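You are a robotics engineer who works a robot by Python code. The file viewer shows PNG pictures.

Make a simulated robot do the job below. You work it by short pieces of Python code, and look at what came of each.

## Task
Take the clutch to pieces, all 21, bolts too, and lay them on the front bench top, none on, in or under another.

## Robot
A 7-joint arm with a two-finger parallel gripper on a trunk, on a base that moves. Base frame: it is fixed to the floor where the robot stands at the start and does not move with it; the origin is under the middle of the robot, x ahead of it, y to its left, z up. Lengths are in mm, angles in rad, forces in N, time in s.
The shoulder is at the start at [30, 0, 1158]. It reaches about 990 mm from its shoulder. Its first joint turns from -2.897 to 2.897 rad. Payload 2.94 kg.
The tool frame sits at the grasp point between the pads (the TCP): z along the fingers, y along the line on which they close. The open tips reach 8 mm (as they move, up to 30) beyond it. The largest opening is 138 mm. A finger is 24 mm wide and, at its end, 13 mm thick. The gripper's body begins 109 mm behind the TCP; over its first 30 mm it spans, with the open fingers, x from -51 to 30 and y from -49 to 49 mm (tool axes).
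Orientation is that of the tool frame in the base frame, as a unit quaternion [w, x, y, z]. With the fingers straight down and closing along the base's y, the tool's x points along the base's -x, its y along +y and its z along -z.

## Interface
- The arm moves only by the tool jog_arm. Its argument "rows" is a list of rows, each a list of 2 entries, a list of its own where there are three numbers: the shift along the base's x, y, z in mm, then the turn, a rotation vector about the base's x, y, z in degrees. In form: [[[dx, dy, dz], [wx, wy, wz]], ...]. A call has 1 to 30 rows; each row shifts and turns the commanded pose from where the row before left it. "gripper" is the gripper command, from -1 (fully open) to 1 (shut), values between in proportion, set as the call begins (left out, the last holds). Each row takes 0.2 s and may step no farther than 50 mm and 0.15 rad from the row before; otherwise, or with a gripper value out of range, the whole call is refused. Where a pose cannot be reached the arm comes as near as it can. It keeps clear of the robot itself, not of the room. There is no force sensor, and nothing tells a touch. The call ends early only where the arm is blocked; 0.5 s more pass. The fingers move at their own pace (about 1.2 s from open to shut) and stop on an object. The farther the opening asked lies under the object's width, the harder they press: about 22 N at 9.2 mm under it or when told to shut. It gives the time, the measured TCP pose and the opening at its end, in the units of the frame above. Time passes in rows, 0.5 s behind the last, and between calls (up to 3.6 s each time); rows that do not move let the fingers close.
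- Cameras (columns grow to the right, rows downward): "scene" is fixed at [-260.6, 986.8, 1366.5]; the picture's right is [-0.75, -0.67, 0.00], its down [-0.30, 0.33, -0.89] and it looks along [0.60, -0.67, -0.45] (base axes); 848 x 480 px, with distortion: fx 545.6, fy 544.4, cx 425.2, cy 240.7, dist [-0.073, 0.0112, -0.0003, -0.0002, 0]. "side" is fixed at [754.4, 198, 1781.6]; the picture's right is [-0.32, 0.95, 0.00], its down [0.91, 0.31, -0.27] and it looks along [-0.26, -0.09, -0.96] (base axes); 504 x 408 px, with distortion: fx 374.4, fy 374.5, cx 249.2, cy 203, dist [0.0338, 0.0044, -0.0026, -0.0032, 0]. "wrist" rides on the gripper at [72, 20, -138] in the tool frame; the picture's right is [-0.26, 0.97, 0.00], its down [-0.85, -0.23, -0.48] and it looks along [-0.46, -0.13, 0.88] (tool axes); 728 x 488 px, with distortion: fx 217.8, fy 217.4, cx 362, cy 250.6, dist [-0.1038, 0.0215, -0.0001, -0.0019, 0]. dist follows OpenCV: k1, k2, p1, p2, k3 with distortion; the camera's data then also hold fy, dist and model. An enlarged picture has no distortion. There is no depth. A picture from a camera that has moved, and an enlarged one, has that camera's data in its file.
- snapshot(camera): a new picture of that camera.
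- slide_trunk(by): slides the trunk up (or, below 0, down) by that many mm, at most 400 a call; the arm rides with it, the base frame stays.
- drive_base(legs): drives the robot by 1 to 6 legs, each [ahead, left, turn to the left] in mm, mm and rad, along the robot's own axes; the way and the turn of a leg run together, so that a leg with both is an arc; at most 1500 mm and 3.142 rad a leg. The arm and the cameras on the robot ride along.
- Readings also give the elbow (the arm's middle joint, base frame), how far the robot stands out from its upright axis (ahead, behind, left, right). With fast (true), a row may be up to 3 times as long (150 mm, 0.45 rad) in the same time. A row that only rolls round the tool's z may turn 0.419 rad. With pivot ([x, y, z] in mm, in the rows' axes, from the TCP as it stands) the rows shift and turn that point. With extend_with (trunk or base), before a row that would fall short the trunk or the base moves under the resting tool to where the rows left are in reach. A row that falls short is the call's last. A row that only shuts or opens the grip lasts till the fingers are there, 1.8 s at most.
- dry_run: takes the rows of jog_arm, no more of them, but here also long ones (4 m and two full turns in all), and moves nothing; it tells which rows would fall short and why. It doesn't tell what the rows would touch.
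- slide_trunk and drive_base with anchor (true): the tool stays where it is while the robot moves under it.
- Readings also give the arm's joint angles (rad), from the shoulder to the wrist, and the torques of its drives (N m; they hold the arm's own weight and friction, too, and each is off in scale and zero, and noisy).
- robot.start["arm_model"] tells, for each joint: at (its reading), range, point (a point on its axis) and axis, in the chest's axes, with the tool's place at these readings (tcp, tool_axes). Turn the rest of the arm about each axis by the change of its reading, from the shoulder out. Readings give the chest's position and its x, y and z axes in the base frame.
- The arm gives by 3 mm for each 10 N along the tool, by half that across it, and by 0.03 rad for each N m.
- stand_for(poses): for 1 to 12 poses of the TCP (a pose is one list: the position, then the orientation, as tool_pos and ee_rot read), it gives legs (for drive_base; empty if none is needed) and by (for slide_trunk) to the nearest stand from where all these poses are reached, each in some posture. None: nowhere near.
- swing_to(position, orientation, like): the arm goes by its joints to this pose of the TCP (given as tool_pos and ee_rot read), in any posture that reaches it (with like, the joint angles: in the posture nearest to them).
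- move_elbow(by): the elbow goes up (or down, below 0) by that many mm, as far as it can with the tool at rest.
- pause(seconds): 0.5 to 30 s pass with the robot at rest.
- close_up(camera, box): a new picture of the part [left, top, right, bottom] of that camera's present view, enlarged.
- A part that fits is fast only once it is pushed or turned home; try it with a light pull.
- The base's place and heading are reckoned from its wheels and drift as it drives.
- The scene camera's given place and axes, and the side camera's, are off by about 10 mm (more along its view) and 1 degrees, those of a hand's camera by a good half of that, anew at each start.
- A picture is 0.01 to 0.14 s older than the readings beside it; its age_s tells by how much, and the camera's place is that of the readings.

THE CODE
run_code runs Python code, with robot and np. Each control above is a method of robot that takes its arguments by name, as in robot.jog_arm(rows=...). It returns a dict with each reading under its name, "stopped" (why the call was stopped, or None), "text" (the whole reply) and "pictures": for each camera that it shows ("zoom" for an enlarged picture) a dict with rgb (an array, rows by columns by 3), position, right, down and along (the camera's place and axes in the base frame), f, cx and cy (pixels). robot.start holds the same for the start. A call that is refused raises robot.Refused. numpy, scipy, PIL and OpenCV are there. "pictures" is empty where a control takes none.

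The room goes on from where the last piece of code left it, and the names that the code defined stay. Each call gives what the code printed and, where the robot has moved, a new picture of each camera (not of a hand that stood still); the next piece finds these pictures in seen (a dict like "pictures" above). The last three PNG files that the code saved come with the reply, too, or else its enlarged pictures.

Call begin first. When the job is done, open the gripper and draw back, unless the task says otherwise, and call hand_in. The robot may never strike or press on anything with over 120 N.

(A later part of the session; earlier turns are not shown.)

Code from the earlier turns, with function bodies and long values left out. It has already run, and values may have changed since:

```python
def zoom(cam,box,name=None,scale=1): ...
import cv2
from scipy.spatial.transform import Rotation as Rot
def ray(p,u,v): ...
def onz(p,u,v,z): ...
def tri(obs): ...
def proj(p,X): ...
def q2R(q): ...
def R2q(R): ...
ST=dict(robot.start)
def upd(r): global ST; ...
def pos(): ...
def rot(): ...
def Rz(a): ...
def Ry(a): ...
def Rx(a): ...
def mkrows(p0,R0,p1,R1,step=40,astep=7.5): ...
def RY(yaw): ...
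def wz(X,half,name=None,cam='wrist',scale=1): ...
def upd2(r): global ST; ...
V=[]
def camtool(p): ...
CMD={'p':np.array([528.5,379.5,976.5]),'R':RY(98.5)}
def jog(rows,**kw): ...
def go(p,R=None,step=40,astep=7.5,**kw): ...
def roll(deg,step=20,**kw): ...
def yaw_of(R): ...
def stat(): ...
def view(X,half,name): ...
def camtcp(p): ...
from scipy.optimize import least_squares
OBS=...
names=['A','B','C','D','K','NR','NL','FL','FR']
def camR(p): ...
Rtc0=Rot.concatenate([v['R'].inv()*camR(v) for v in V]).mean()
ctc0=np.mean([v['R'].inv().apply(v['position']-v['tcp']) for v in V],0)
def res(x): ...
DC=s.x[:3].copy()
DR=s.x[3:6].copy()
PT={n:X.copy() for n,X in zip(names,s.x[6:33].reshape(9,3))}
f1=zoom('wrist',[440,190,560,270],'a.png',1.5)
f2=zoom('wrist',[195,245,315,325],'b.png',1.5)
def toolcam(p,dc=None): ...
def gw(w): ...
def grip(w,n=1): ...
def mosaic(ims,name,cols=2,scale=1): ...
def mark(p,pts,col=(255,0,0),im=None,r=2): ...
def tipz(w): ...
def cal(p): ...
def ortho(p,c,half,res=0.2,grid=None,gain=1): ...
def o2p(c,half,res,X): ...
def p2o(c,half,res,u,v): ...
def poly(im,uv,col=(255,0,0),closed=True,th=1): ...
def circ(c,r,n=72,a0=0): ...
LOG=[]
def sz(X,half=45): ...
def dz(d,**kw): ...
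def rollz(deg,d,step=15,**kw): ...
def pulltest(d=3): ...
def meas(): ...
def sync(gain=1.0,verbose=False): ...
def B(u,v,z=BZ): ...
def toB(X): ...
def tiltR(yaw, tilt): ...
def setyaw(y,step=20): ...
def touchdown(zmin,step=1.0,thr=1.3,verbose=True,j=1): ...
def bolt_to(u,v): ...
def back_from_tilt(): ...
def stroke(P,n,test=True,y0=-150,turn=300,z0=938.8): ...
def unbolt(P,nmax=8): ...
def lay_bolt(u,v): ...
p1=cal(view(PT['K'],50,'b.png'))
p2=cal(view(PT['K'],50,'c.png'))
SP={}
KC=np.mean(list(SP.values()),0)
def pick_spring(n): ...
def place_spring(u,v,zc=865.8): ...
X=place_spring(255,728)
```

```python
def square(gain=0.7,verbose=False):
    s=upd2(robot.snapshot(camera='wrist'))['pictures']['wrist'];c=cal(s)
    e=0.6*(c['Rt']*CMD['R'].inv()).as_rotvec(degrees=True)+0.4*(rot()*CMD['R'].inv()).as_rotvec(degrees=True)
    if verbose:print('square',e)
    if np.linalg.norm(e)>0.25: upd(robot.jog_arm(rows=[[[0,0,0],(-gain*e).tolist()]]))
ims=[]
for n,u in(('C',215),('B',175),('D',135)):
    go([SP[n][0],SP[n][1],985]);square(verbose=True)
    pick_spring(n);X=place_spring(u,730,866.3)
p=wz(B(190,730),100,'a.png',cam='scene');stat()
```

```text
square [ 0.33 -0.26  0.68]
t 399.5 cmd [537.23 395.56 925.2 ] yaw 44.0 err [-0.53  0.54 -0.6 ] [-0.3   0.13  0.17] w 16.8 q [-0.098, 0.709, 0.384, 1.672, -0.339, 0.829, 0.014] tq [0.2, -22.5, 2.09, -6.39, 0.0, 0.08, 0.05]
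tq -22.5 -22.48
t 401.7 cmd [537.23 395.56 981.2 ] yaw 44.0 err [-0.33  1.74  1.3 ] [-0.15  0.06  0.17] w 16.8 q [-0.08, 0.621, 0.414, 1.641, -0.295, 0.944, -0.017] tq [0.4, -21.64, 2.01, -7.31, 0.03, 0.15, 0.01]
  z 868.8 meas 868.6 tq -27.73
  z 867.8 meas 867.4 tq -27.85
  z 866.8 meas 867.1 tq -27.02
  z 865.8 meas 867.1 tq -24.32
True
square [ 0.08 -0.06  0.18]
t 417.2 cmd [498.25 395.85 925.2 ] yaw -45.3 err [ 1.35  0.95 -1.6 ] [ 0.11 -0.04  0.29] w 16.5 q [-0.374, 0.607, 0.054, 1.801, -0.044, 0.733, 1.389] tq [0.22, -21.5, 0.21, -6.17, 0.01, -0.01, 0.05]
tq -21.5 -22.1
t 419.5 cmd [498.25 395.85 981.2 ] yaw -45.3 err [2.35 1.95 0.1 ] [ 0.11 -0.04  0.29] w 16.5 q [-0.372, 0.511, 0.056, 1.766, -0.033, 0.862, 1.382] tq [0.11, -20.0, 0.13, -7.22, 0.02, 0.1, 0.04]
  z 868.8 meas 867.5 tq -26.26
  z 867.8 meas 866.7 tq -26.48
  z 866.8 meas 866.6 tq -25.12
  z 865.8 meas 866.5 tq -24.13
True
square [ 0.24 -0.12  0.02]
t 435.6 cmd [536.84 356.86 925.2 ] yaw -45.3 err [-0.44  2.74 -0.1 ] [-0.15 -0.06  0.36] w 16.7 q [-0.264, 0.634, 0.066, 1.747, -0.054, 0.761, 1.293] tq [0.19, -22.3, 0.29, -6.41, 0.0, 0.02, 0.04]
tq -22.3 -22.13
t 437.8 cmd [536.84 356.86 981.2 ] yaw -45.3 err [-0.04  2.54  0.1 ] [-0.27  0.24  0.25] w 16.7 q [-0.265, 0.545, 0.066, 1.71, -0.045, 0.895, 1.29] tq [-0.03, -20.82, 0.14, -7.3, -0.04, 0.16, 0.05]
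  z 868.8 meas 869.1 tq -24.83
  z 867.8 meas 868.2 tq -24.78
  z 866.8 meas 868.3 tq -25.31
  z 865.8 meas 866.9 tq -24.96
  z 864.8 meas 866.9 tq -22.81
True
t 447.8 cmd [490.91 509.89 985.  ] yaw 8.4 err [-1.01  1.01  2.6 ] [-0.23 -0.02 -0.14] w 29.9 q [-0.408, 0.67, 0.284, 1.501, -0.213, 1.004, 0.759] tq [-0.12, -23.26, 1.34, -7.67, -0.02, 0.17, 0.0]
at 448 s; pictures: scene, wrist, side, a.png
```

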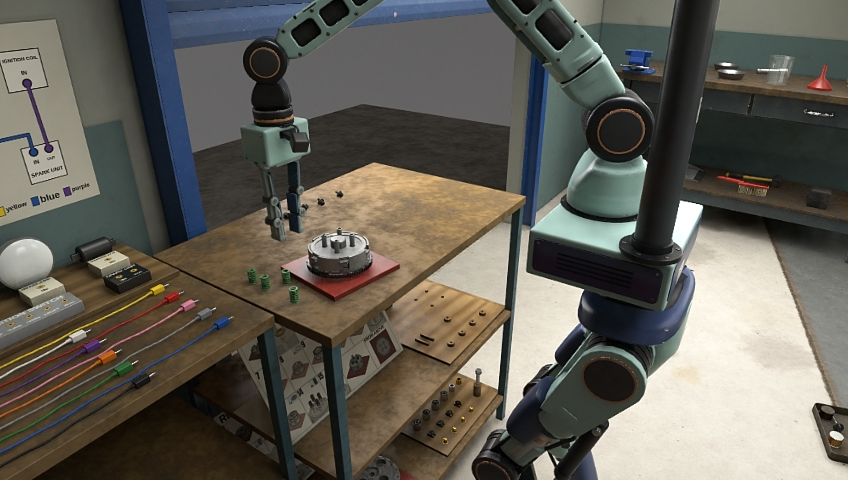

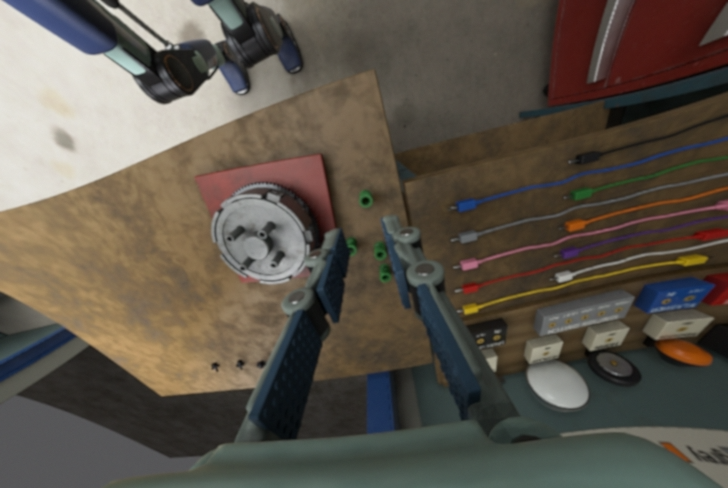

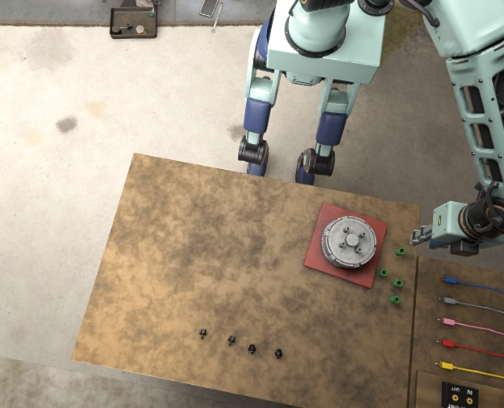

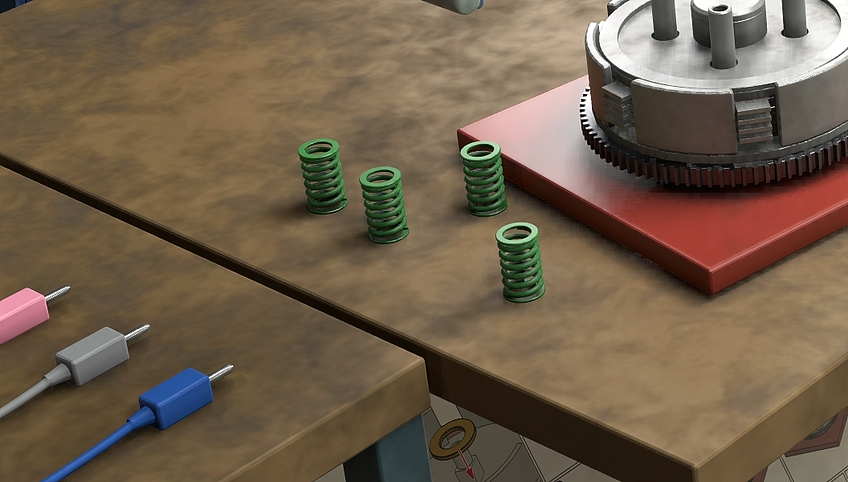

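```python
for l in LOG[-46:]:print(l[0],l[2]-l[0],l[6],np.array(l[4]))
p=cal(view(B(185,715,835),70,'a.png'))
```

```text
[570.05 521.58 865.8 ] [-0.25 -0.48  1.3 ] 16.8 [-0.39  1.02  0.24  1.2  -0.25  0.95  0.67]
[570.05 521.58 866.5 ] [-0.25 -0.38  0.6 ] 16.8 [-0.39  1.02  0.24  1.2  -0.25  0.95  0.67]
[570.05 521.58 866.5 ] [-0.75  0.72 -0.3 ] 30.2 [-0.39  1.03  0.24  1.2  -0.25  0.94  0.67]
[570.05 521.58 906.5 ] [ 1.15  0.02 -0.9 ] 30.2 [-0.39  0.96  0.24  1.2  -0.24  1.01  0.66]
[570.05 521.58 985.  ] [-1.55  0.62 -0.8 ] 30.2 [-0.39  0.85  0.26  1.16 -0.21  1.15  0.65]
[498.25 395.85 985.  ] [-2.05  1.15  1.  ] 30.2 [-0.19  0.52  0.29  1.77 -0.18  0.88  0.57]
[498.25 395.85 975.  ] [-0.85  0.65  1.1 ] 27.7 [-0.2   0.53  0.29  1.78 -0.19  0.85  0.57]
[498.25 395.85 975.  ] [-0.35  0.35  1.3 ] 27.7 [-0.37  0.52  0.06  1.78 -0.04  0.84  1.39]
[498.25 395.85 945.  ] [-0.65 -0.35 -0.4 ] 27.7 [-0.37  0.57  0.06  1.8  -0.04  0.77  1.39]
[498.25 395.85 925.2 ] [ 1.35  1.05 -1.6 ] 27.7 [-0.37  0.61  0.05  1.8  -0.04  0.73  1.39]
[498.25 395.85 925.2 ] [ 1.35  0.95 -1.6 ] 16.5 [-0.37  0.61  0.05  1.8  -0.04  0.73  1.39]
[498.25 395.85 931.2 ] [1.25 1.15 0.8 ] 16.5 [-0.37  0.6   0.05  1.8  -0.04  0.75  1.39]
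[498.25 395.85 981.2 ] [2.35 1.95 0.1 ] 16.5 [-0.37  0.51  0.06  1.77 -0.03  0.86  1.38]
[498.25 395.85 981.2 ] [ 1.75  1.95 -1.1 ] 16.5 [-0.2   0.53  0.28  1.77 -0.19  0.87  0.57]
[530.48 515.73 985.  ] [ 2.92  3.67 -0.  ] 16.5 [-0.39  0.76  0.27  1.33 -0.21  1.07  0.7 ]
[530.48 515.73 884.3 ] [2.12 1.47 1.5 ] 16.5 [-0.41  0.91  0.23  1.38 -0.24  0.88  0.72]
[530.48 515.73 869.8 ] [ 0.92  1.27 -1.3 ] 16.5 [-0.4   0.93  0.25  1.38 -0.27  0.86  0.74]
[530.48 515.73 868.8 ] [ 0.82  2.27 -1.3 ] 16.5 [-0.4   0.94  0.25  1.38 -0.27  0.85  0.74]
[530.48 515.73 867.8 ] [ 0.72  0.47 -1.1 ] 16.5 [-0.4   0.94  0.25  1.38 -0.27  0.85  0.74]
[530.48 515.73 866.8 ] [ 0.82  0.47 -0.2 ] 16.5 [-0.4   0.94  0.25  1.38 -0.27  0.85  0.74]
[530.48 515.73 865.8 ] [0.82 0.47 0.7 ] 16.5 [-0.4   0.94  0.25  1.38 -0.27  0.85  0.74]
[530.48 515.73 866.5 ] [0.82 0.47 0.  ] 16.5 [-0.4   0.94  0.25  1.38 -0.27  0.85  0.74]
[530.48 515.73 866.5 ] [ 0.22 -0.03 -1.4 ] 29.8 [-0.4   0.94  0.25  1.38 -0.27  0.85  0.74]
[530.48 515.73 906.5 ] [ 0.12  0.77 -1.  ] 29.8 [-0.4   0.87  0.26  1.38 -0.25  0.92  0.73]
[530.48 515.73 985.  ] [ 1.42  4.07 -1.2 ] 29.8 [-0.39  0.77  0.28  1.33 -0.22  1.07  0.71]
[536.84 356.86 985.  ] [-2.84  0.14 -1.2 ] 29.8 [-0.11  0.54  0.27  1.73 -0.17  0.89  0.45]
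[536.84 356.86 975.  ] [-1.34  1.24 -4.3 ] 27.8 [-0.12  0.57  0.26  1.72 -0.18  0.88  0.46]
[536.84 356.86 975.  ] [ 1.26  2.24 -2.6 ] 27.4 [-0.26  0.56  0.07  1.71 -0.05  0.88  1.3 ]
[536.84 356.86 945.  ] [ 0.26  0.84 -1.2 ] 27.4 [-0.26  0.61  0.07  1.73 -0.06  0.81  1.29]
[536.84 356.86 925.2 ] [-0.24  2.64  0.3 ] 27.4 [-0.27  0.64  0.07  1.74 -0.06  0.78  1.3 ]
[536.84 356.86 925.2 ] [-0.44  2.74 -0.1 ] 16.7 [-0.26  0.63  0.07  1.75 -0.05  0.76  1.29]
[536.84 356.86 931.2 ] [1.66 1.84 1.1 ] 16.7 [-0.26  0.62  0.07  1.74 -0.05  0.78  1.29]
[536.84 356.86 981.2 ] [-0.04  2.54  0.1 ] 16.7 [-0.27  0.55  0.07  1.71 -0.04  0.9   1.29]
[536.84 356.86 981.2 ] [ 1.06  2.34 -0.2 ] 16.7 [-0.12  0.56  0.27  1.71 -0.18  0.9   0.46]
[490.91 509.89 985.  ] [1.19 2.01 2.4 ] 16.7 [-0.42  0.68  0.27  1.48 -0.2   1.01  0.75]
[490.91 509.89 884.3 ] [ 0.69  0.01 -1.1 ] 16.7 [-0.43  0.84  0.26  1.54 -0.27  0.81  0.8 ]
[490.91 509.89 869.8 ] [ 0.79  1.61 -0.1 ] 16.7 [-0.43  0.86  0.25  1.54 -0.27  0.78  0.8 ]
[490.91 509.89 868.8 ] [-0.11  0.91  0.3 ] 16.7 [-0.43  0.86  0.25  1.54 -0.27  0.78  0.8 ]
[490.91 509.89 867.8 ] [-0.31  0.31  0.4 ] 16.7 [-0.43  0.86  0.25  1.54 -0.27  0.78  0.8 ]
[490.91 509.89 866.8 ] [-0.31  0.31  1.5 ] 16.7 [-0.43  0.86  0.25  1.54 -0.27  0.78  0.8 ]
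[490.91 509.89 865.8 ] [1.19 0.71 1.1 ] 16.7 [-0.43  0.87  0.25  1.54 -0.27  0.78  0.8 ]
[490.91 509.89 864.8 ] [1.19 0.71 2.1 ] 16.7 [-0.43  0.87  0.25  1.54 -0.27  0.78  0.8 ]
[490.91 509.89 865.5 ] [0.29 1.11 1.1 ] 16.7 [-0.43  0.87  0.25  1.53 -0.27  0.78  0.8 ]
[490.91 509.89 865.5 ] [0.19 1.11 1.  ] 29.9 [-0.43  0.87  0.25  1.53 -0.27  0.78  0.8 ]
[490.91 509.89 905.5 ] [-1.01  1.01  2.7 ] 29.9 [-0.42  0.79  0.26  1.54 -0.25  0.85  0.79]
[490.91 509.89 985.  ] [-1.01  1.01  2.6 ] 29.9 [-0.41  0.67  0.28  1.5  -0.21  1.    0.76]
at 448 s; pictures: a.png
```

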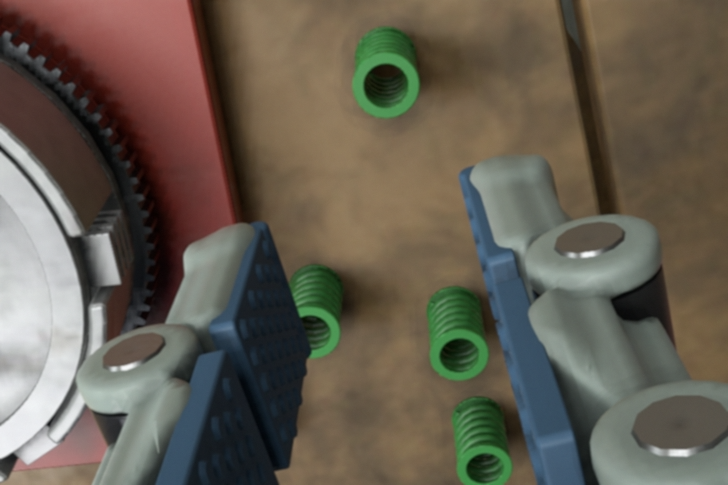

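```python
go([545,490,985],gripper=gw(70))
a=cal(view(B(195,715,835),75,None));robot.pause(seconds=4);b=cal(view(B(195,715,835),75,None))
c=B(195,715,847)
mosaic([ortho(a,c,85,0.3),ortho(b,c,85,0.3)],'a.png',2);print(c)
```

```text
[552.46 503.82 847.  ]
at 453 s; pictures: scene, wrist, side, a.png
```

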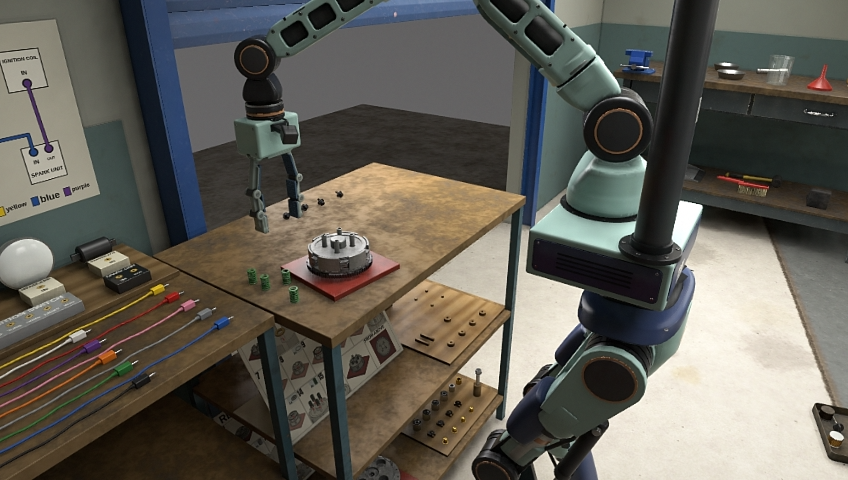

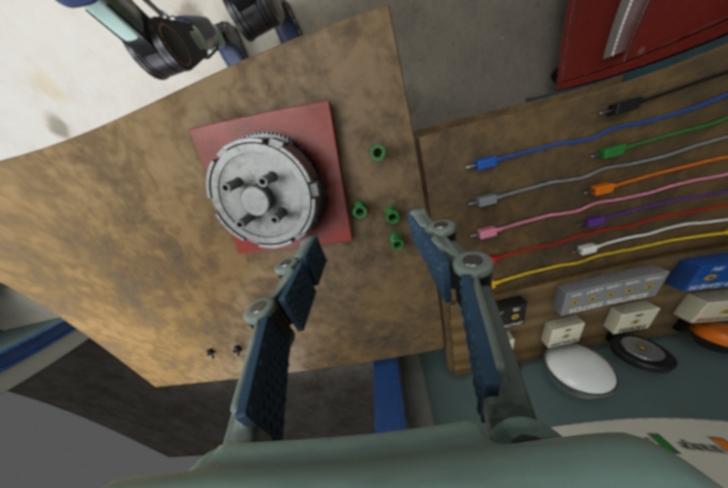

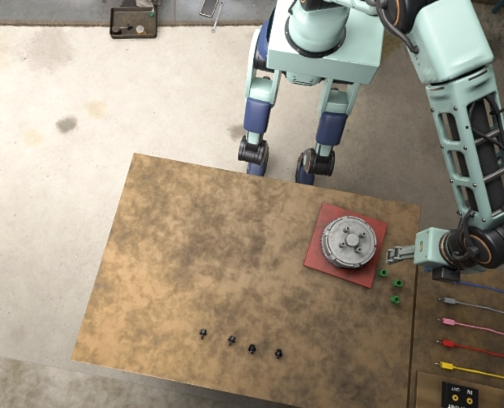

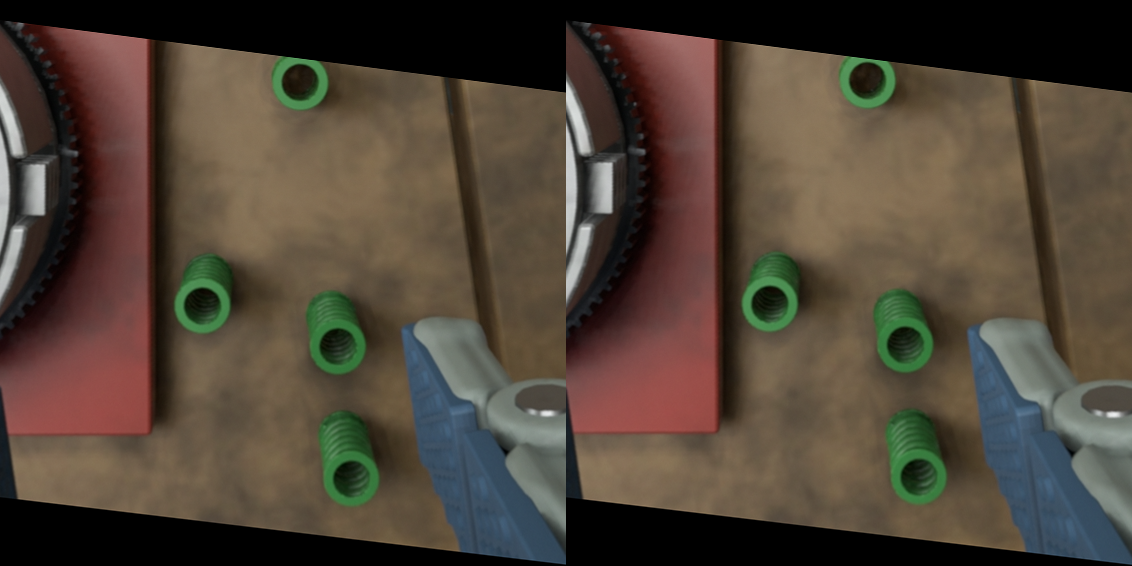

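```python
K=np.array([518.3,376.5,895.3])
go([K[0],K[1],975],gripper=gw(60));setyaw(0);square();go([K[0],K[1],945],step=15);sync();stat()
pa=cal(view(K,45,None))
setyaw(180);sync();stat()
pb=cal(view(K,45,None))
ims=[]
for p in(pa,pb):
    c=np.r_[K[:2],903.];im=ortho(p,c,35,0.125)
    poly(im,o2p(c,35,0.125,circ(c,27.5)));poly(im,o2p(c,35,0.125,circ(c,27.5,4,45)));ims.append(im)
for p in(pa,pb):
    im=ortho(p,K,35,0.125);poly(im,o2p(K,35,0.125,circ(K,14.5)));ims.append(im)
mosaic(ims,'a.png',2)
```

```text
t 455.3 cmd [517.88 377.08 946.8 ] yaw 0.0 err [0.02 0.42 0.4 ] [-0.11 -0.    0.34] w 60.3 q [-0.197, 0.592, 0.218, 1.768, -0.173, 0.801, 0.648] tq [0.41, -21.65, 0.91, -6.2, 0.0, -0.08, 0.05]
t 457.6 cmd [516.98 377.79 947.02] yaw -180.0 err [ 1.42  0.11 -0.32] [-0.11 -0.23  0.34] w 60.3 q [0.307, 0.81, 0.942, 1.77, -0.785, 0.983, -2.039] tq [0.08, -19.25, 4.98, -5.6, -0.04, 0.06, 0.04]
at 458 s; pictures: scene, wrist, side, a.png
```

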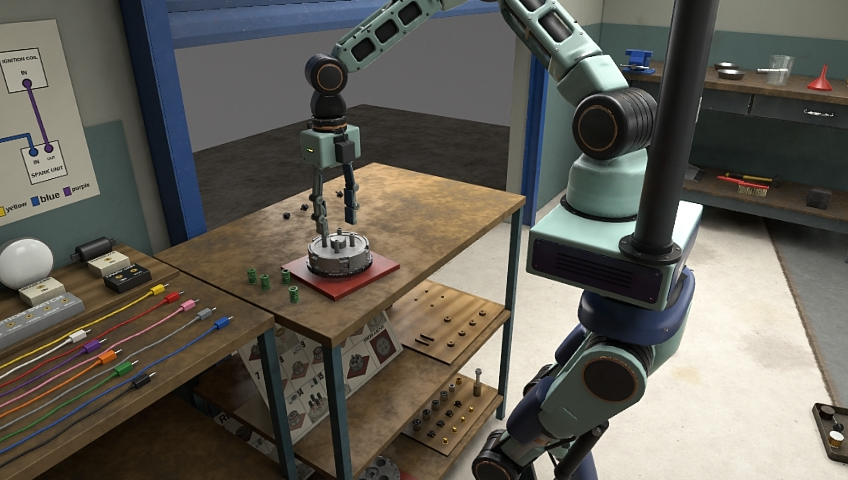

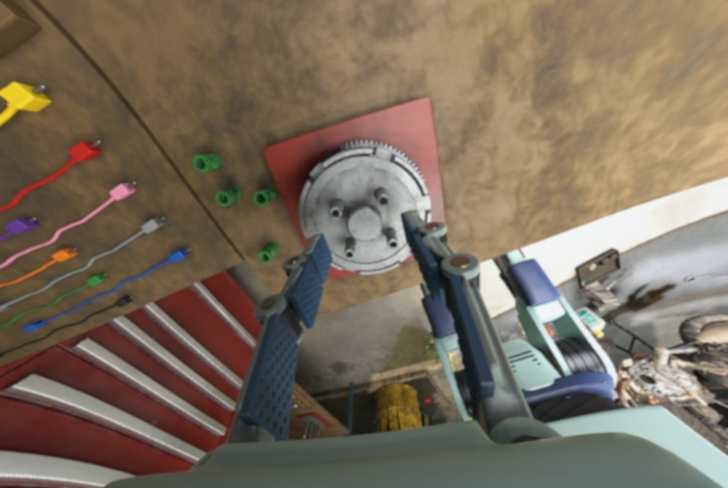

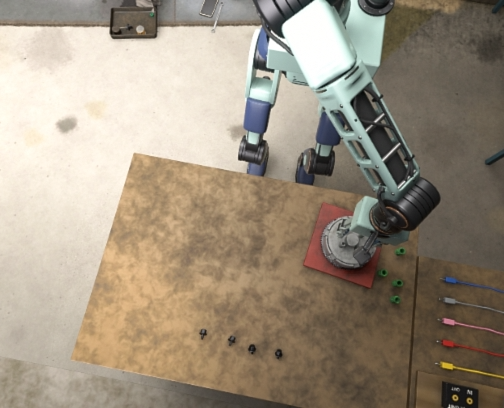

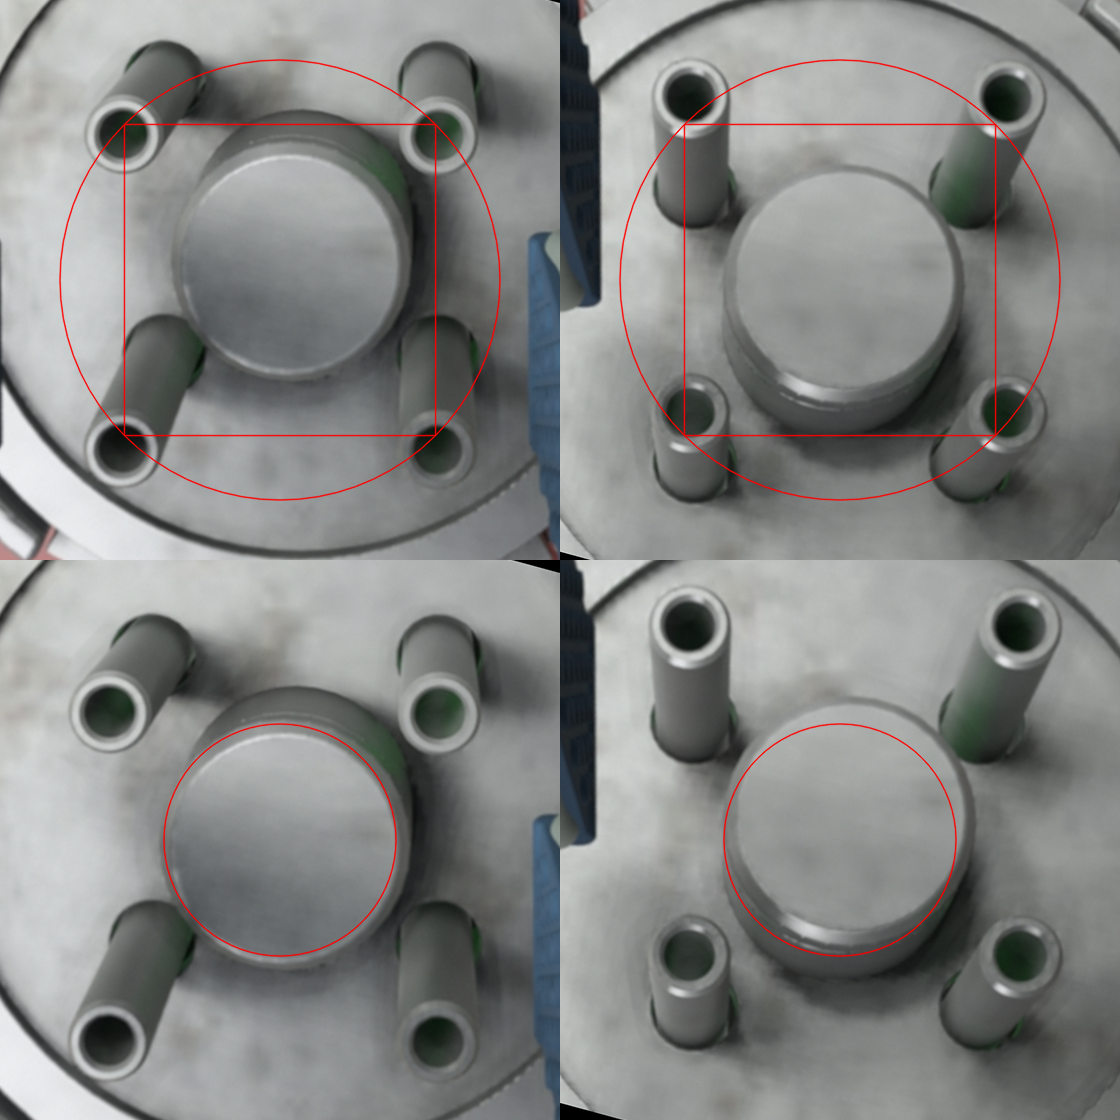

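```python
def findring(p,X,rin=2.9,rout=4.4,half=11,res=0.125):
    im=cv2.cvtColor(ortho(p,X,half,res),cv2.COLOR_RGB2GRAY).astype(np.float32)
    n=int(2*(rout)/res)|1;a=(np.arange(n)-n//2)*res;r=np.hypot(*np.meshgrid(a,a))
    T=np.where(r<rin-0.3,-1./np.sum(r<rin-0.3),0)+np.where((r>rin+0.3)&(r<rout-0.2),1./np.sum((r>rin+0.3)&(r<rout-0.2)),0)
    # radial gradient score
    g=cv2.GaussianBlur(im,(0,0),1.5);gx=cv2.Sobel(g,cv2.CV_32F,1,0);gy=cv2.Sobel(g,cv2.CV_32F,0,1)
    mag=np.hypot(gx,gy)+8;gx/=mag;gy/=mag
    ax,ay=np.meshgrid(a,a);w=np.exp(-((r-rin)/0.25)**2);w/=w.sum()
    S=cv2.filter2D(gx,-1,(w*ax/(r+1e-6)).astype(np.float32))+cv2.filter2D(gy,-1,(w*ay/(r+1e-6)).astype(np.float32))
    m=int(5/res);S[:m]=S[-m:]=0;S[:,:m]=S[:,-m:]=0
    v,u=np.unravel_index(S.argmax(),S.shape)
    return p2o(X,half,res,u,v),float(S.max())
POST={'A':np.array([498.3,357.2,905.]),'B':np.array([498.3,396.3,905.]),'C':np.array([537.3,396.3,905.]),'D':np.array([537.3,357.2,905.])}
CV=[pa,pb]
grip(110)
def cview(yaw,ahead,z,side=0):
    R=RY(yaw);p=np.r_[K[:2],z]+R.apply([ahead,side,0])
    go(np.r_[CMD['p'][:2],max(z,CMD['p'][2])]);setyaw(yaw);go(p);CV.append(cal(view(K,60,None)))
for a in [(180,-55,960),(180,30,960),(180,0,1030),(90,0,1030),(90,-55,955),(90,0,945),(90,35,960),(0,35,960),(0,-55,955),(0,-20,1040),(-90,0,1030),(-90,-55,955),(-90,0,945),(-90,35,960)]:
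    cview(*a)
for p in CV:
    o=[findring(p,POST[n]) for n in 'ABCD']
    print('%5.0f'%yaw_of(p['Rt']),p['t'],np.round([x[0][:2]-POST[n][:2] for x,n in zip(o,'ABCD')],1).tolist(),np.round([x[1] for x in o],2))
```

```text
0 [517.87 376.85 946.59] [[1.2, 0.2], [1.4, -0.1], [1.2, -0.2], [1.1, 0.1]] [0.92 0.9  0.88 0.91]
 -180 [516.22 377.74 947.2 ] [[-1.7, 0.6], [-1.7, 0.6], [-1.8, 0.6], [-1.8, 0.6]] [0.93 0.92 0.88 0.87]
 -180 [462.65 376.17 959.26] [[-2.2, -0.3], [-2.1, -0.4], [-2.1, -0.4], [-2.2, -0.6]] [0.89 0.86 0.88 0.89]
 -180 [547.98 378.99 960.35] [[0.3, 1.2], [0.4, 0.9], [0.1, 0.9], [-0.1, 1.1]] [0.94 0.93 0.93 0.93]
 -180 [ 519.07  376.56 1030.93] [[1.1, 1.6], [1.3, 1.6], [1.2, 1.4], [1.1, 1.4]] [0.93 0.93 0.91 0.9 ]
   90 [ 520.74  377.39 1029.39] [[1.6, 0.4], [1.7, 0.2], [1.6, 0.1], [1.6, 0.3]] [0.89 0.9  0.91 0.89]
   90 [520.25 432.44 954.06] [[0.1, 2.4], [0.1, 2.3], [0.2, 2.4], [0.2, 2.4]] [0.92 0.86 0.9  0.89]
   90 [518.98 379.73 944.7 ] [[-0.7, 2.2], [-0.6, 1.6], [-0.9, 1.4], [-0.9, 2.1]] [0.89 0.89 0.89 0.89]
   90 [522.46 344.32 960.98] [[1.8, 2.4], [1.9, 1.8], [1.7, 1.7], [1.7, 2.3]] [0.9  0.91 0.9  0.91]
    0 [484.4  375.55 958.48] [[-0.1, -1.2], [0.1, -1.4], [-0.4, -1.6], [-0.6, -1.2]] [0.91 0.91 0.92 0.94]
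    0 [573.17 377.1  955.5 ] [[-0.8, 0.2], [-0.7, 0.2], [-0.7, 0.1], [-0.8, 0.2]] [0.91 0.91 0.91 0.92]
    0 [ 538.57  374.47 1039.58] [[-0.1, -0.4], [0.1, -0.6], [0.1, -0.7], [-0.1, -0.6]] [0.9  0.84 0.9  0.92]
  -90 [ 517.96  376.21 1029.09] [[-0.3, 1.2], [-0.3, 0.8], [-0.4, 0.8], [-0.4, 1.1]] [0.93 0.91 0.91 0.93]
  -90 [517.58 319.33 954.52] [[-0.7, -1.6], [-0.6, -1.9], [-0.7, -1.9], [-0.9, -1.7]] [0.92 0.87 0.89 0.87]
  -90 [518.24 376.78 944.42] [[-0.6, 0.4], [-0.4, -0.1], [-0.7, -0.2], [-0.8, 0.3]] [0.94 0.93 0.92 0.94]
  -90 [517.25 410.8  961.31] [[-0.1, -1.6], [0.1, -1.9], [0.1, -2.1], [0.1, -1.7]] [0.94 0.93 0.93 0.94]
at 481 s; pictures: scene, wrist, side, 614_zoom.png, 618_zoom.png, 622_zoom.png
```

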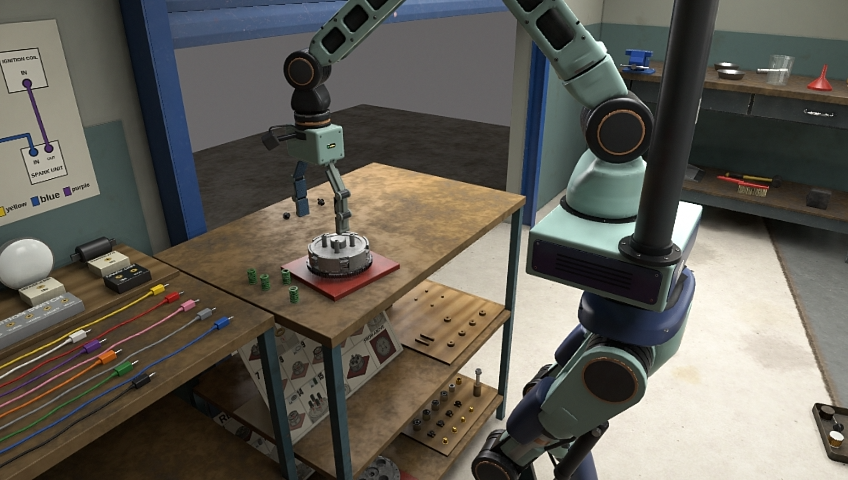

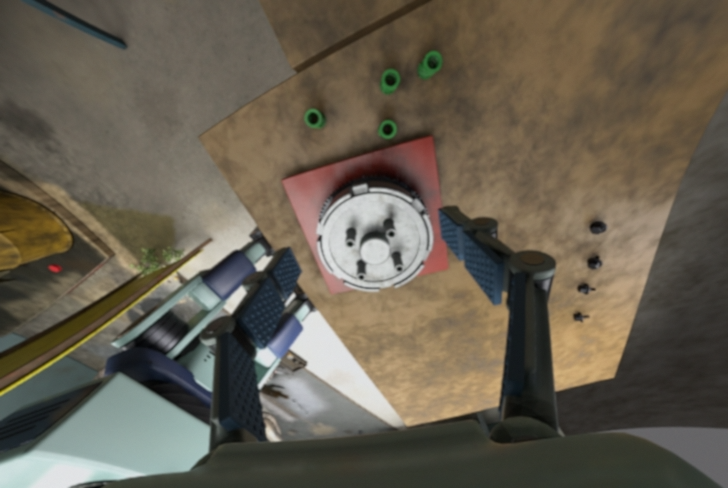

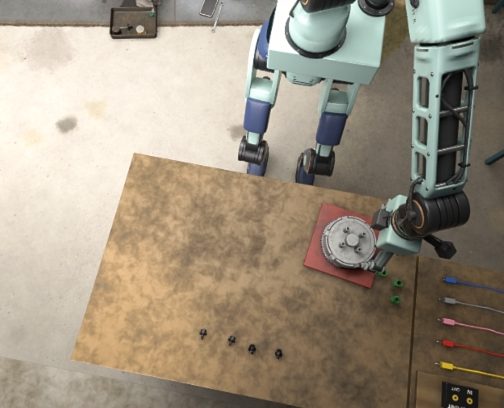

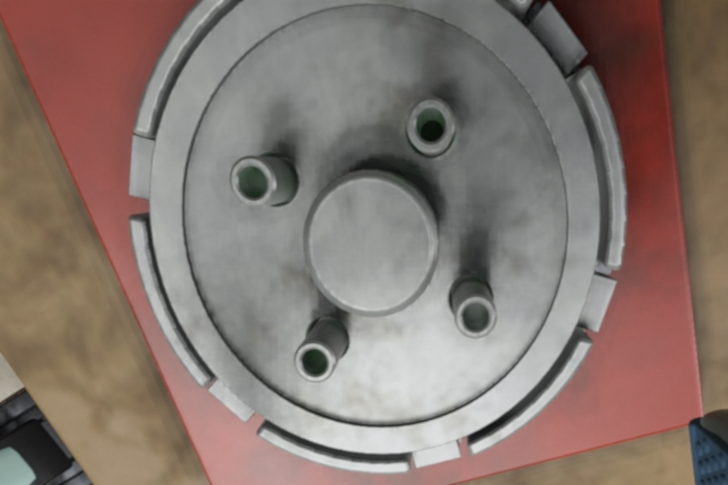

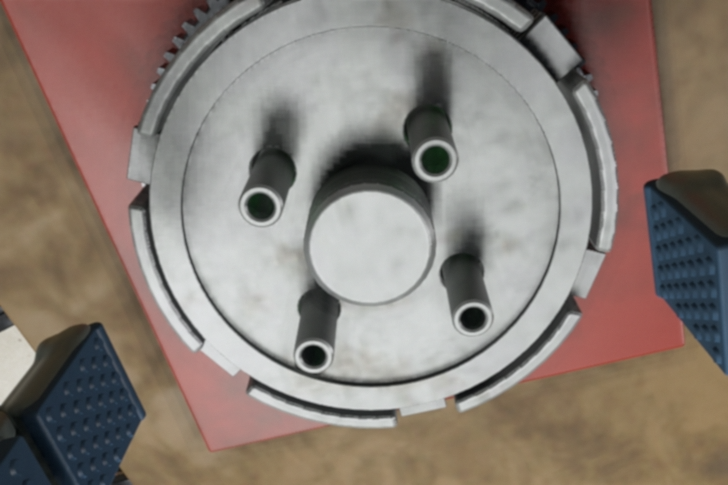

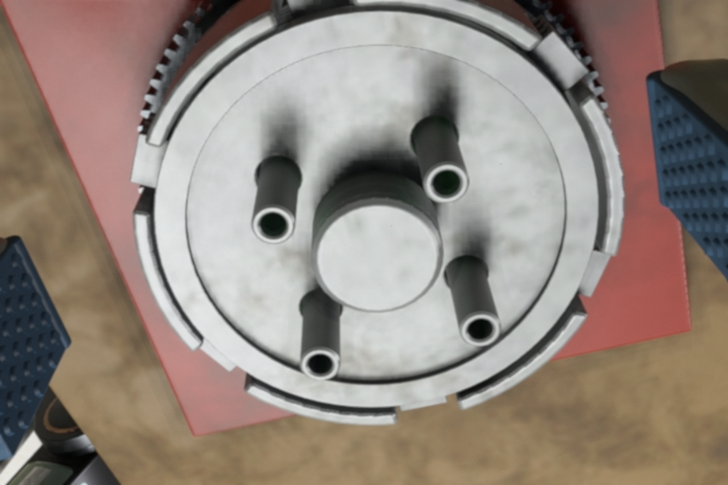

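```python
DATA=[]
def rawpose(p):
    s=p['full'];Rt=camR(s)*Rtc0.inv();t=np.array(s['position'])-Rt.apply(ctc0)
    Rm=Rot.concatenate([Rt,p['R']]).mean();return (t+p['tcp'])/2,Rm,t-p['tcp']
for v,o in zip(V,OBS): DATA.append((v,o,1.0))
for p in CV:
    o={'p'+n:tuple(proj(p,findring(p,POST[n])[0])[0]) for n in 'ABCD'};DATA.append((p,o,0.5))
print('reading diff sd',np.std([rawpose(d[0])[2] for d in DATA],0))
nm=names+['pA','pB','pC','pD'];NP=len(nm);NV=len(DATA)
X0=np.array([PT[n] for n in names]+[POST[n] for n in 'ABCD'])
RP=[rawpose(d[0]) for d in DATA]
FT=[(f1,205/1.5,210/1.5,1,69,8,0),(f1,218/1.5,472/1.5,-1,69,8,0),(f2,692/1.5,122/1.5,1,-69,8,0),(f2,815/1.5,340/1.5,-1,-69,8,0),(f1,440/1.5,364/1.5,1,69,None,1),(f1,436/1.5,664/1.5,-1,69,None,1),(f2,495/1.5,360/1.5,1,-69,None,1),(f2,655/1.5,600/1.5,-1,-69,None,1)]
def res(x):
    dc=x[:3];dr=x[3:6];fs=x[6];hw=x[7:9];zr=x[9];X=x[10:10+3*NP].reshape(NP,3);dp=x[10+3*NP:].reshape(-1,6);out=[]
    Rm=Rot.from_rotvec(dr)*Rtc0
    for i,(v,o,sg) in enumerate(DATA):
        t,Rt,_=RP[i];Rt=Rot.from_rotvec(dp[i,3:])*Rt;t=t+dp[i,:3]
        Rc=Rt*Rm;c=t+Rt.apply(ctc0+dc)
        Y=Rc.inv().apply(X[[nm.index(n) for n in o]]-c);uv=np.array(list(o.values()))
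        out.append(((v['f']*(1+fs)*Y[:,:2]/Y[:,2:]+[v['cx'],v['cy']]-uv)/sg).ravel())
    for f,u,v,sx,y,z,k in FT:
        Y=Rm.inv().apply(np.array([sx*hw[k],y,zr if z is None else z])-ctc0-dc)
        out.append((f['f']*(1+fs)*Y[:2]/Y[2]+[f['cx'],f['cy']]-[u,v])/4.)
    out+=[dc/15,dr/0.015,[fs/0.01],(dp[:,:3]/0.55).ravel(),(dp[:,3:]/0.002).ravel()]
    return np.concatenate(out)
x0=np.r_[DC,DR,0,12,11.3,-26,X0.ravel(),np.zeros(6*NV)]
s=least_squares(res,x0,x_scale='jac')
sd_=np.sqrt(np.diag(np.linalg.inv(s.jac.T@s.jac)))
print('old',DC,np.degrees(DR));print('dc',s.x[:3],sd_[:3],'dr',np.degrees(s.x[3:6]),np.degrees(sd_[3:6]),'fs',s.x[6],sd_[6],s.x[7:10],'chi',np.sqrt(np.mean(s.fun**2)))
for n,X in zip(nm,s.x[10:10+3*NP].reshape(NP,3)):print(n,X)
dp=s.x[10+3*NP:].reshape(-1,6);print(np.c_[dp[:,:3],np.degrees(dp[:,3:])].std(0))
```

```text
reading diff sd [0.74 0.75 0.7 ]
old [-6.86 -2.44 13.79] [0.46 0.71 0.44]
dc [-4.61 -2.31 14.8 ] [0.37 0.33 0.67] dr [0.49 0.25 0.34] [0.08 0.09 0.13] fs 0.0015914241135225919 0.003851035901519679 [ 11.83  11.53 -25.01] chi 0.5728084754940612
A [499.26 357.04 915.56]
B [498.98 396.26 915.38]
C [538.06 396.47 915.58]
D [538.32 357.26 915.72]
K [518.87 376.95 893.6 ]
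NR [432.73 290.67 832.09]
NL [431.35 463.33 830.58]
FL [604.6  463.55 831.83]
FR [605.88 290.06 830.16]
pA [498.66 357.77 904.32]
pB [498.72 396.69 904.33]
pC [537.64 396.69 904.35]
pD [537.62 357.74 904.35]
[0.56 0.52 0.28 0.03 0.05 0.04]
at 481 s; pictures: none, as the robot has not moved
```

```python
DC=s.x[:3].copy();DR=s.x[3:6].copy()
PT.update({n:X.copy() for n,X in zip(nm,s.x[10:10+3*NP].reshape(NP,3))})
POST={n:PT['p'+n] for n in 'ABCD'};HC=np.mean(list(POST.values()),0);print(HC)
def meas():
    s=upd2(robot.snapshot(camera='wrist'))['pictures']['wrist'];c=cal(s)
    return 0.5*pos()+0.5*c['t']
def locate(p,ring=POST):
    """true tool position from the post ends (xy only)"""
    o=[findring(p,ring[n]) for n in ring]
    e=np.array([x[0][:2]-ring[n][:2] for x,n in zip(o,ring) if x[1]>0.8])
    return p['t'][:2]-np.median(e,0),len(e)
go([HC[0],HC[1],965],gripper=gw(42));setyaw(0);square();go([HC[0],HC[1],940],step=12);sync()
p=cal(view(K,45,'a.png'));t,n=locate(p);print(t,n,CMD['p']);stat()
```

```text
[518.16 377.22 904.34]
[519.93 376.81] 3 [519.11 376.69 938.88]
t 485.4 cmd [519.11 376.69 938.88] yaw -0.0 err [ 0.49 -0.19  0.22] [-0.11 -0.    0.  ] w 41.6 q [-0.112, 0.621, 0.33, 1.765, -0.271, 0.801, 0.726] tq [0.05, -21.36, 1.8, -6.19, 0.06, 0.18, 0.07]
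at 485 s; pictures: scene, wrist, side, a.png
```

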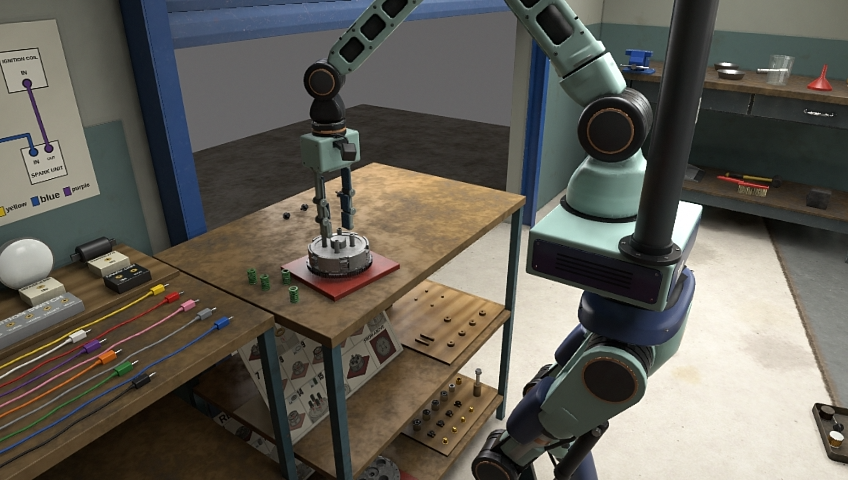

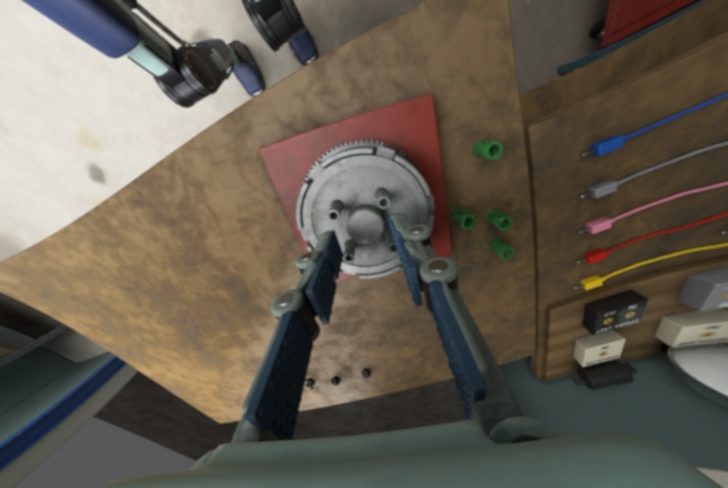

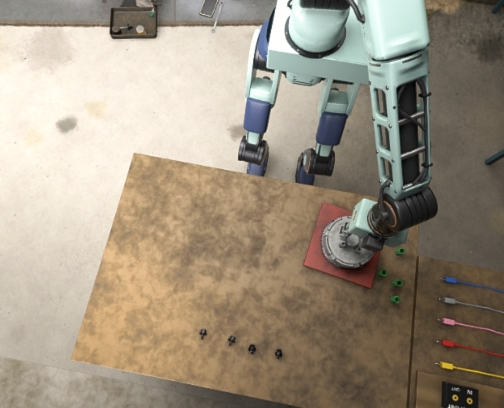

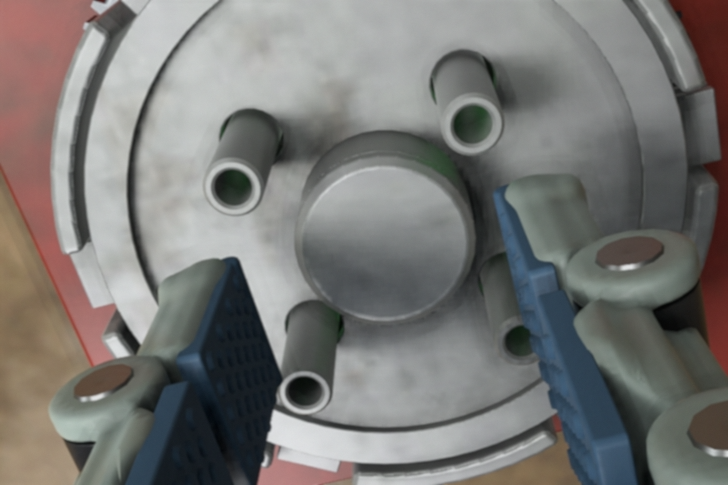

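```python
CMD['p'][:2]=0.5*CMD['p'][:2]+0.5*t
go([HC[0],HC[1],936]);go([HC[0],HC[1],911.5],step=6);stat()
grip(0);stat()
t0=ST['joint torques'][1]
ims=[]
for d in(4,8,10,15):
    dz(d,step=3);stat();ims.append(zoom('scene',[300,210,380,280])['rgb'])
    assert t0-ST['joint torques'][1]<5
mosaic(ims,'a.png',2,0.8)
```

```text
t 487.3 cmd [518.16 377.22 911.5 ] yaw -0.0 err [0.64 1.08 1.6 ] [-0.11 -0.    0.  ] w 41.6 q [-0.129, 0.668, 0.311, 1.773, -0.286, 0.745, 0.742] tq [-0.06, -21.63, 1.51, -5.84, -0.02, -0.07, 0.11]
t 488.0 cmd [518.16 377.22 911.5 ] yaw -0.0 err [0.94 0.58 1.5 ] [0.11 0.11 0.11] w 31.9 q [-0.124, 0.67, 0.314, 1.772, -0.283, 0.745, 0.737] tq [-1.04, -21.77, 2.26, -5.82, 0.2, -0.1, 0.1]
t 488.9 cmd [518.16 377.22 915.5 ] yaw -0.0 err [ 2.04  1.18 -0.  ] [0.   0.11 0.11] w 31.9 q [-0.126, 0.663, 0.314, 1.773, -0.281, 0.752, 0.735] tq [-0.02, -23.24, 2.55, -6.59, 0.31, -0.01, 0.01]
t 489.8 cmd [518.16 377.22 923.5 ] yaw -0.0 err [1.34 1.18 0.1 ] [0.11 0.11 0.11] w 31.9 q [-0.12, 0.648, 0.319, 1.772, -0.274, 0.768, 0.73] tq [0.47, -22.06, 1.86, -6.84, 0.05, 0.1, 0.0]
t 490.9 cmd [518.16 377.22 933.5 ] yaw -0.0 err [ 0.54  2.58 -0.4 ] [ 0.11 -0.    0.11] w 31.9 q [-0.117, 0.627, 0.325, 1.772, -0.265, 0.785, 0.724] tq [-0.76, -22.04, 2.09, -5.76, 0.21, 0.4, 0.14]
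t 492.3 cmd [518.16 377.22 948.5 ] yaw -0.0 err [1.04 1.18 0.8 ] [0.   0.11 0.11] w 31.9 q [-0.11, 0.604, 0.333, 1.761, -0.253, 0.822, 0.714] tq [0.27, -22.39, 1.69, -6.91, 0.08, 0.17, 0.03]
at 492 s; pictures: scene, wrist, side, a.png
```

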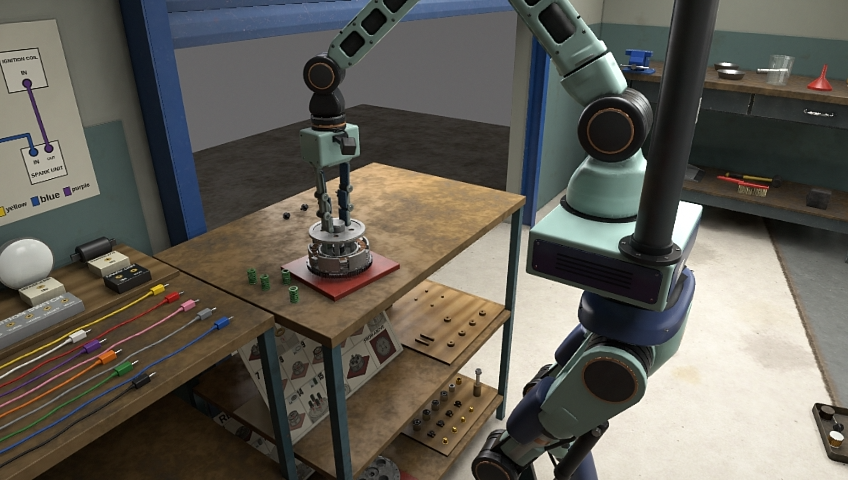

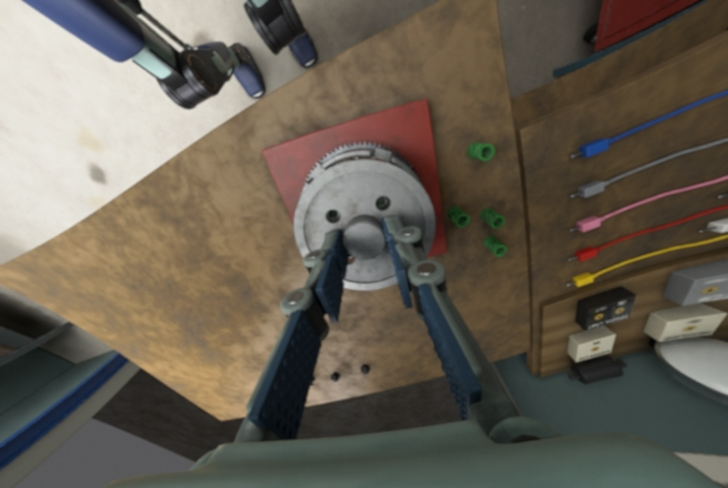

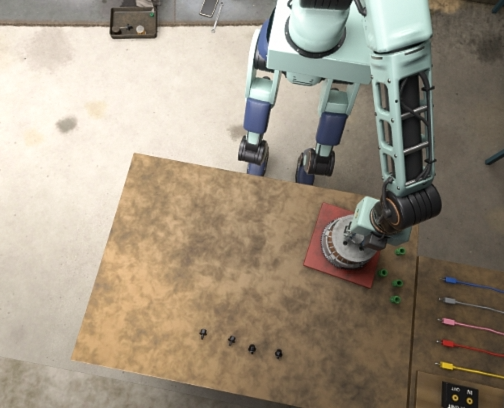

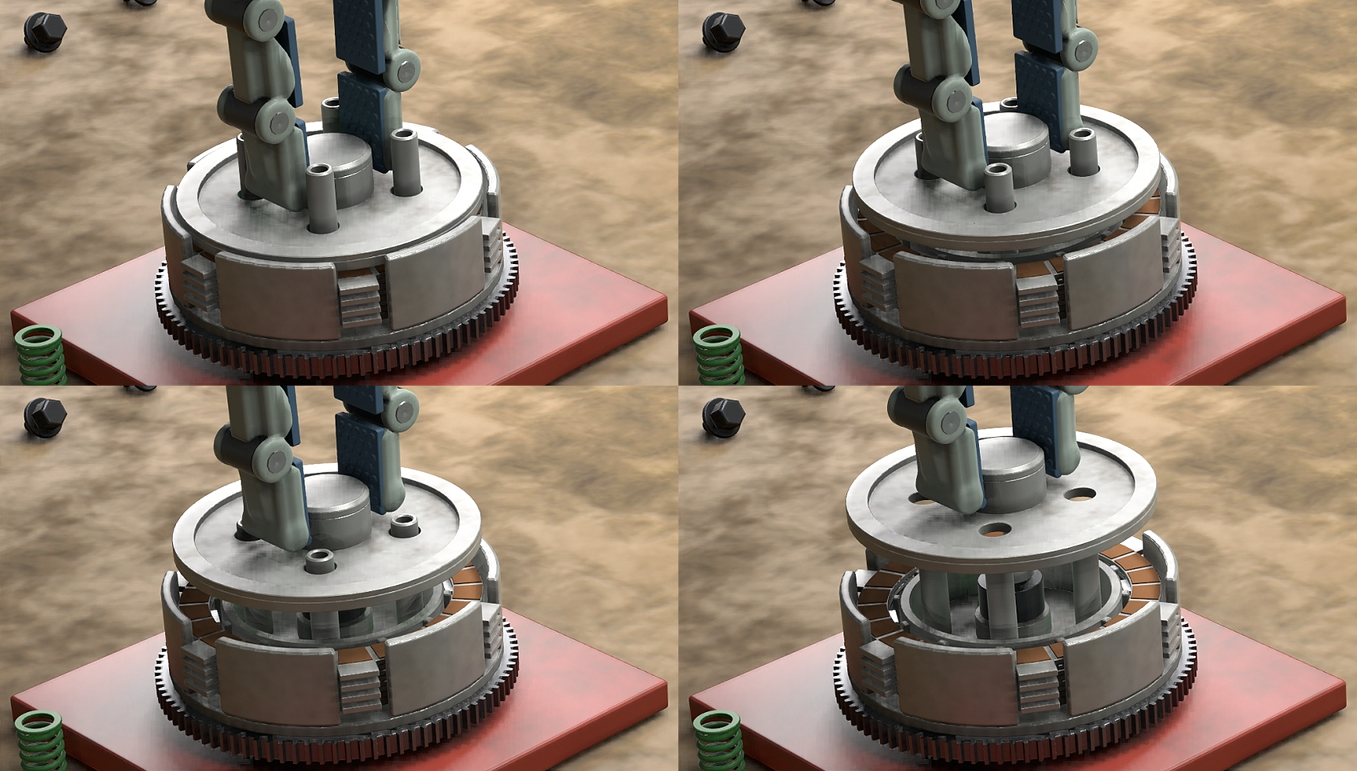

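```python
go([HC[0],HC[1],990],step=15)
zoom('scene',[295,185,385,285],'a.png')
X=B(322,620)
rows=mkrows(CMD['p'],CMD['R'],[X[0],X[1],975],CMD['R'])+mkrows(np.array([X[0],X[1],975]),CMD['R'],[X[0],X[1],850],CMD['R'])
print(robot.dry_run(rows=rows)['text'])
```

```text
every row is in reach
at 493 s; pictures: scene, wrist, side, a.png
```

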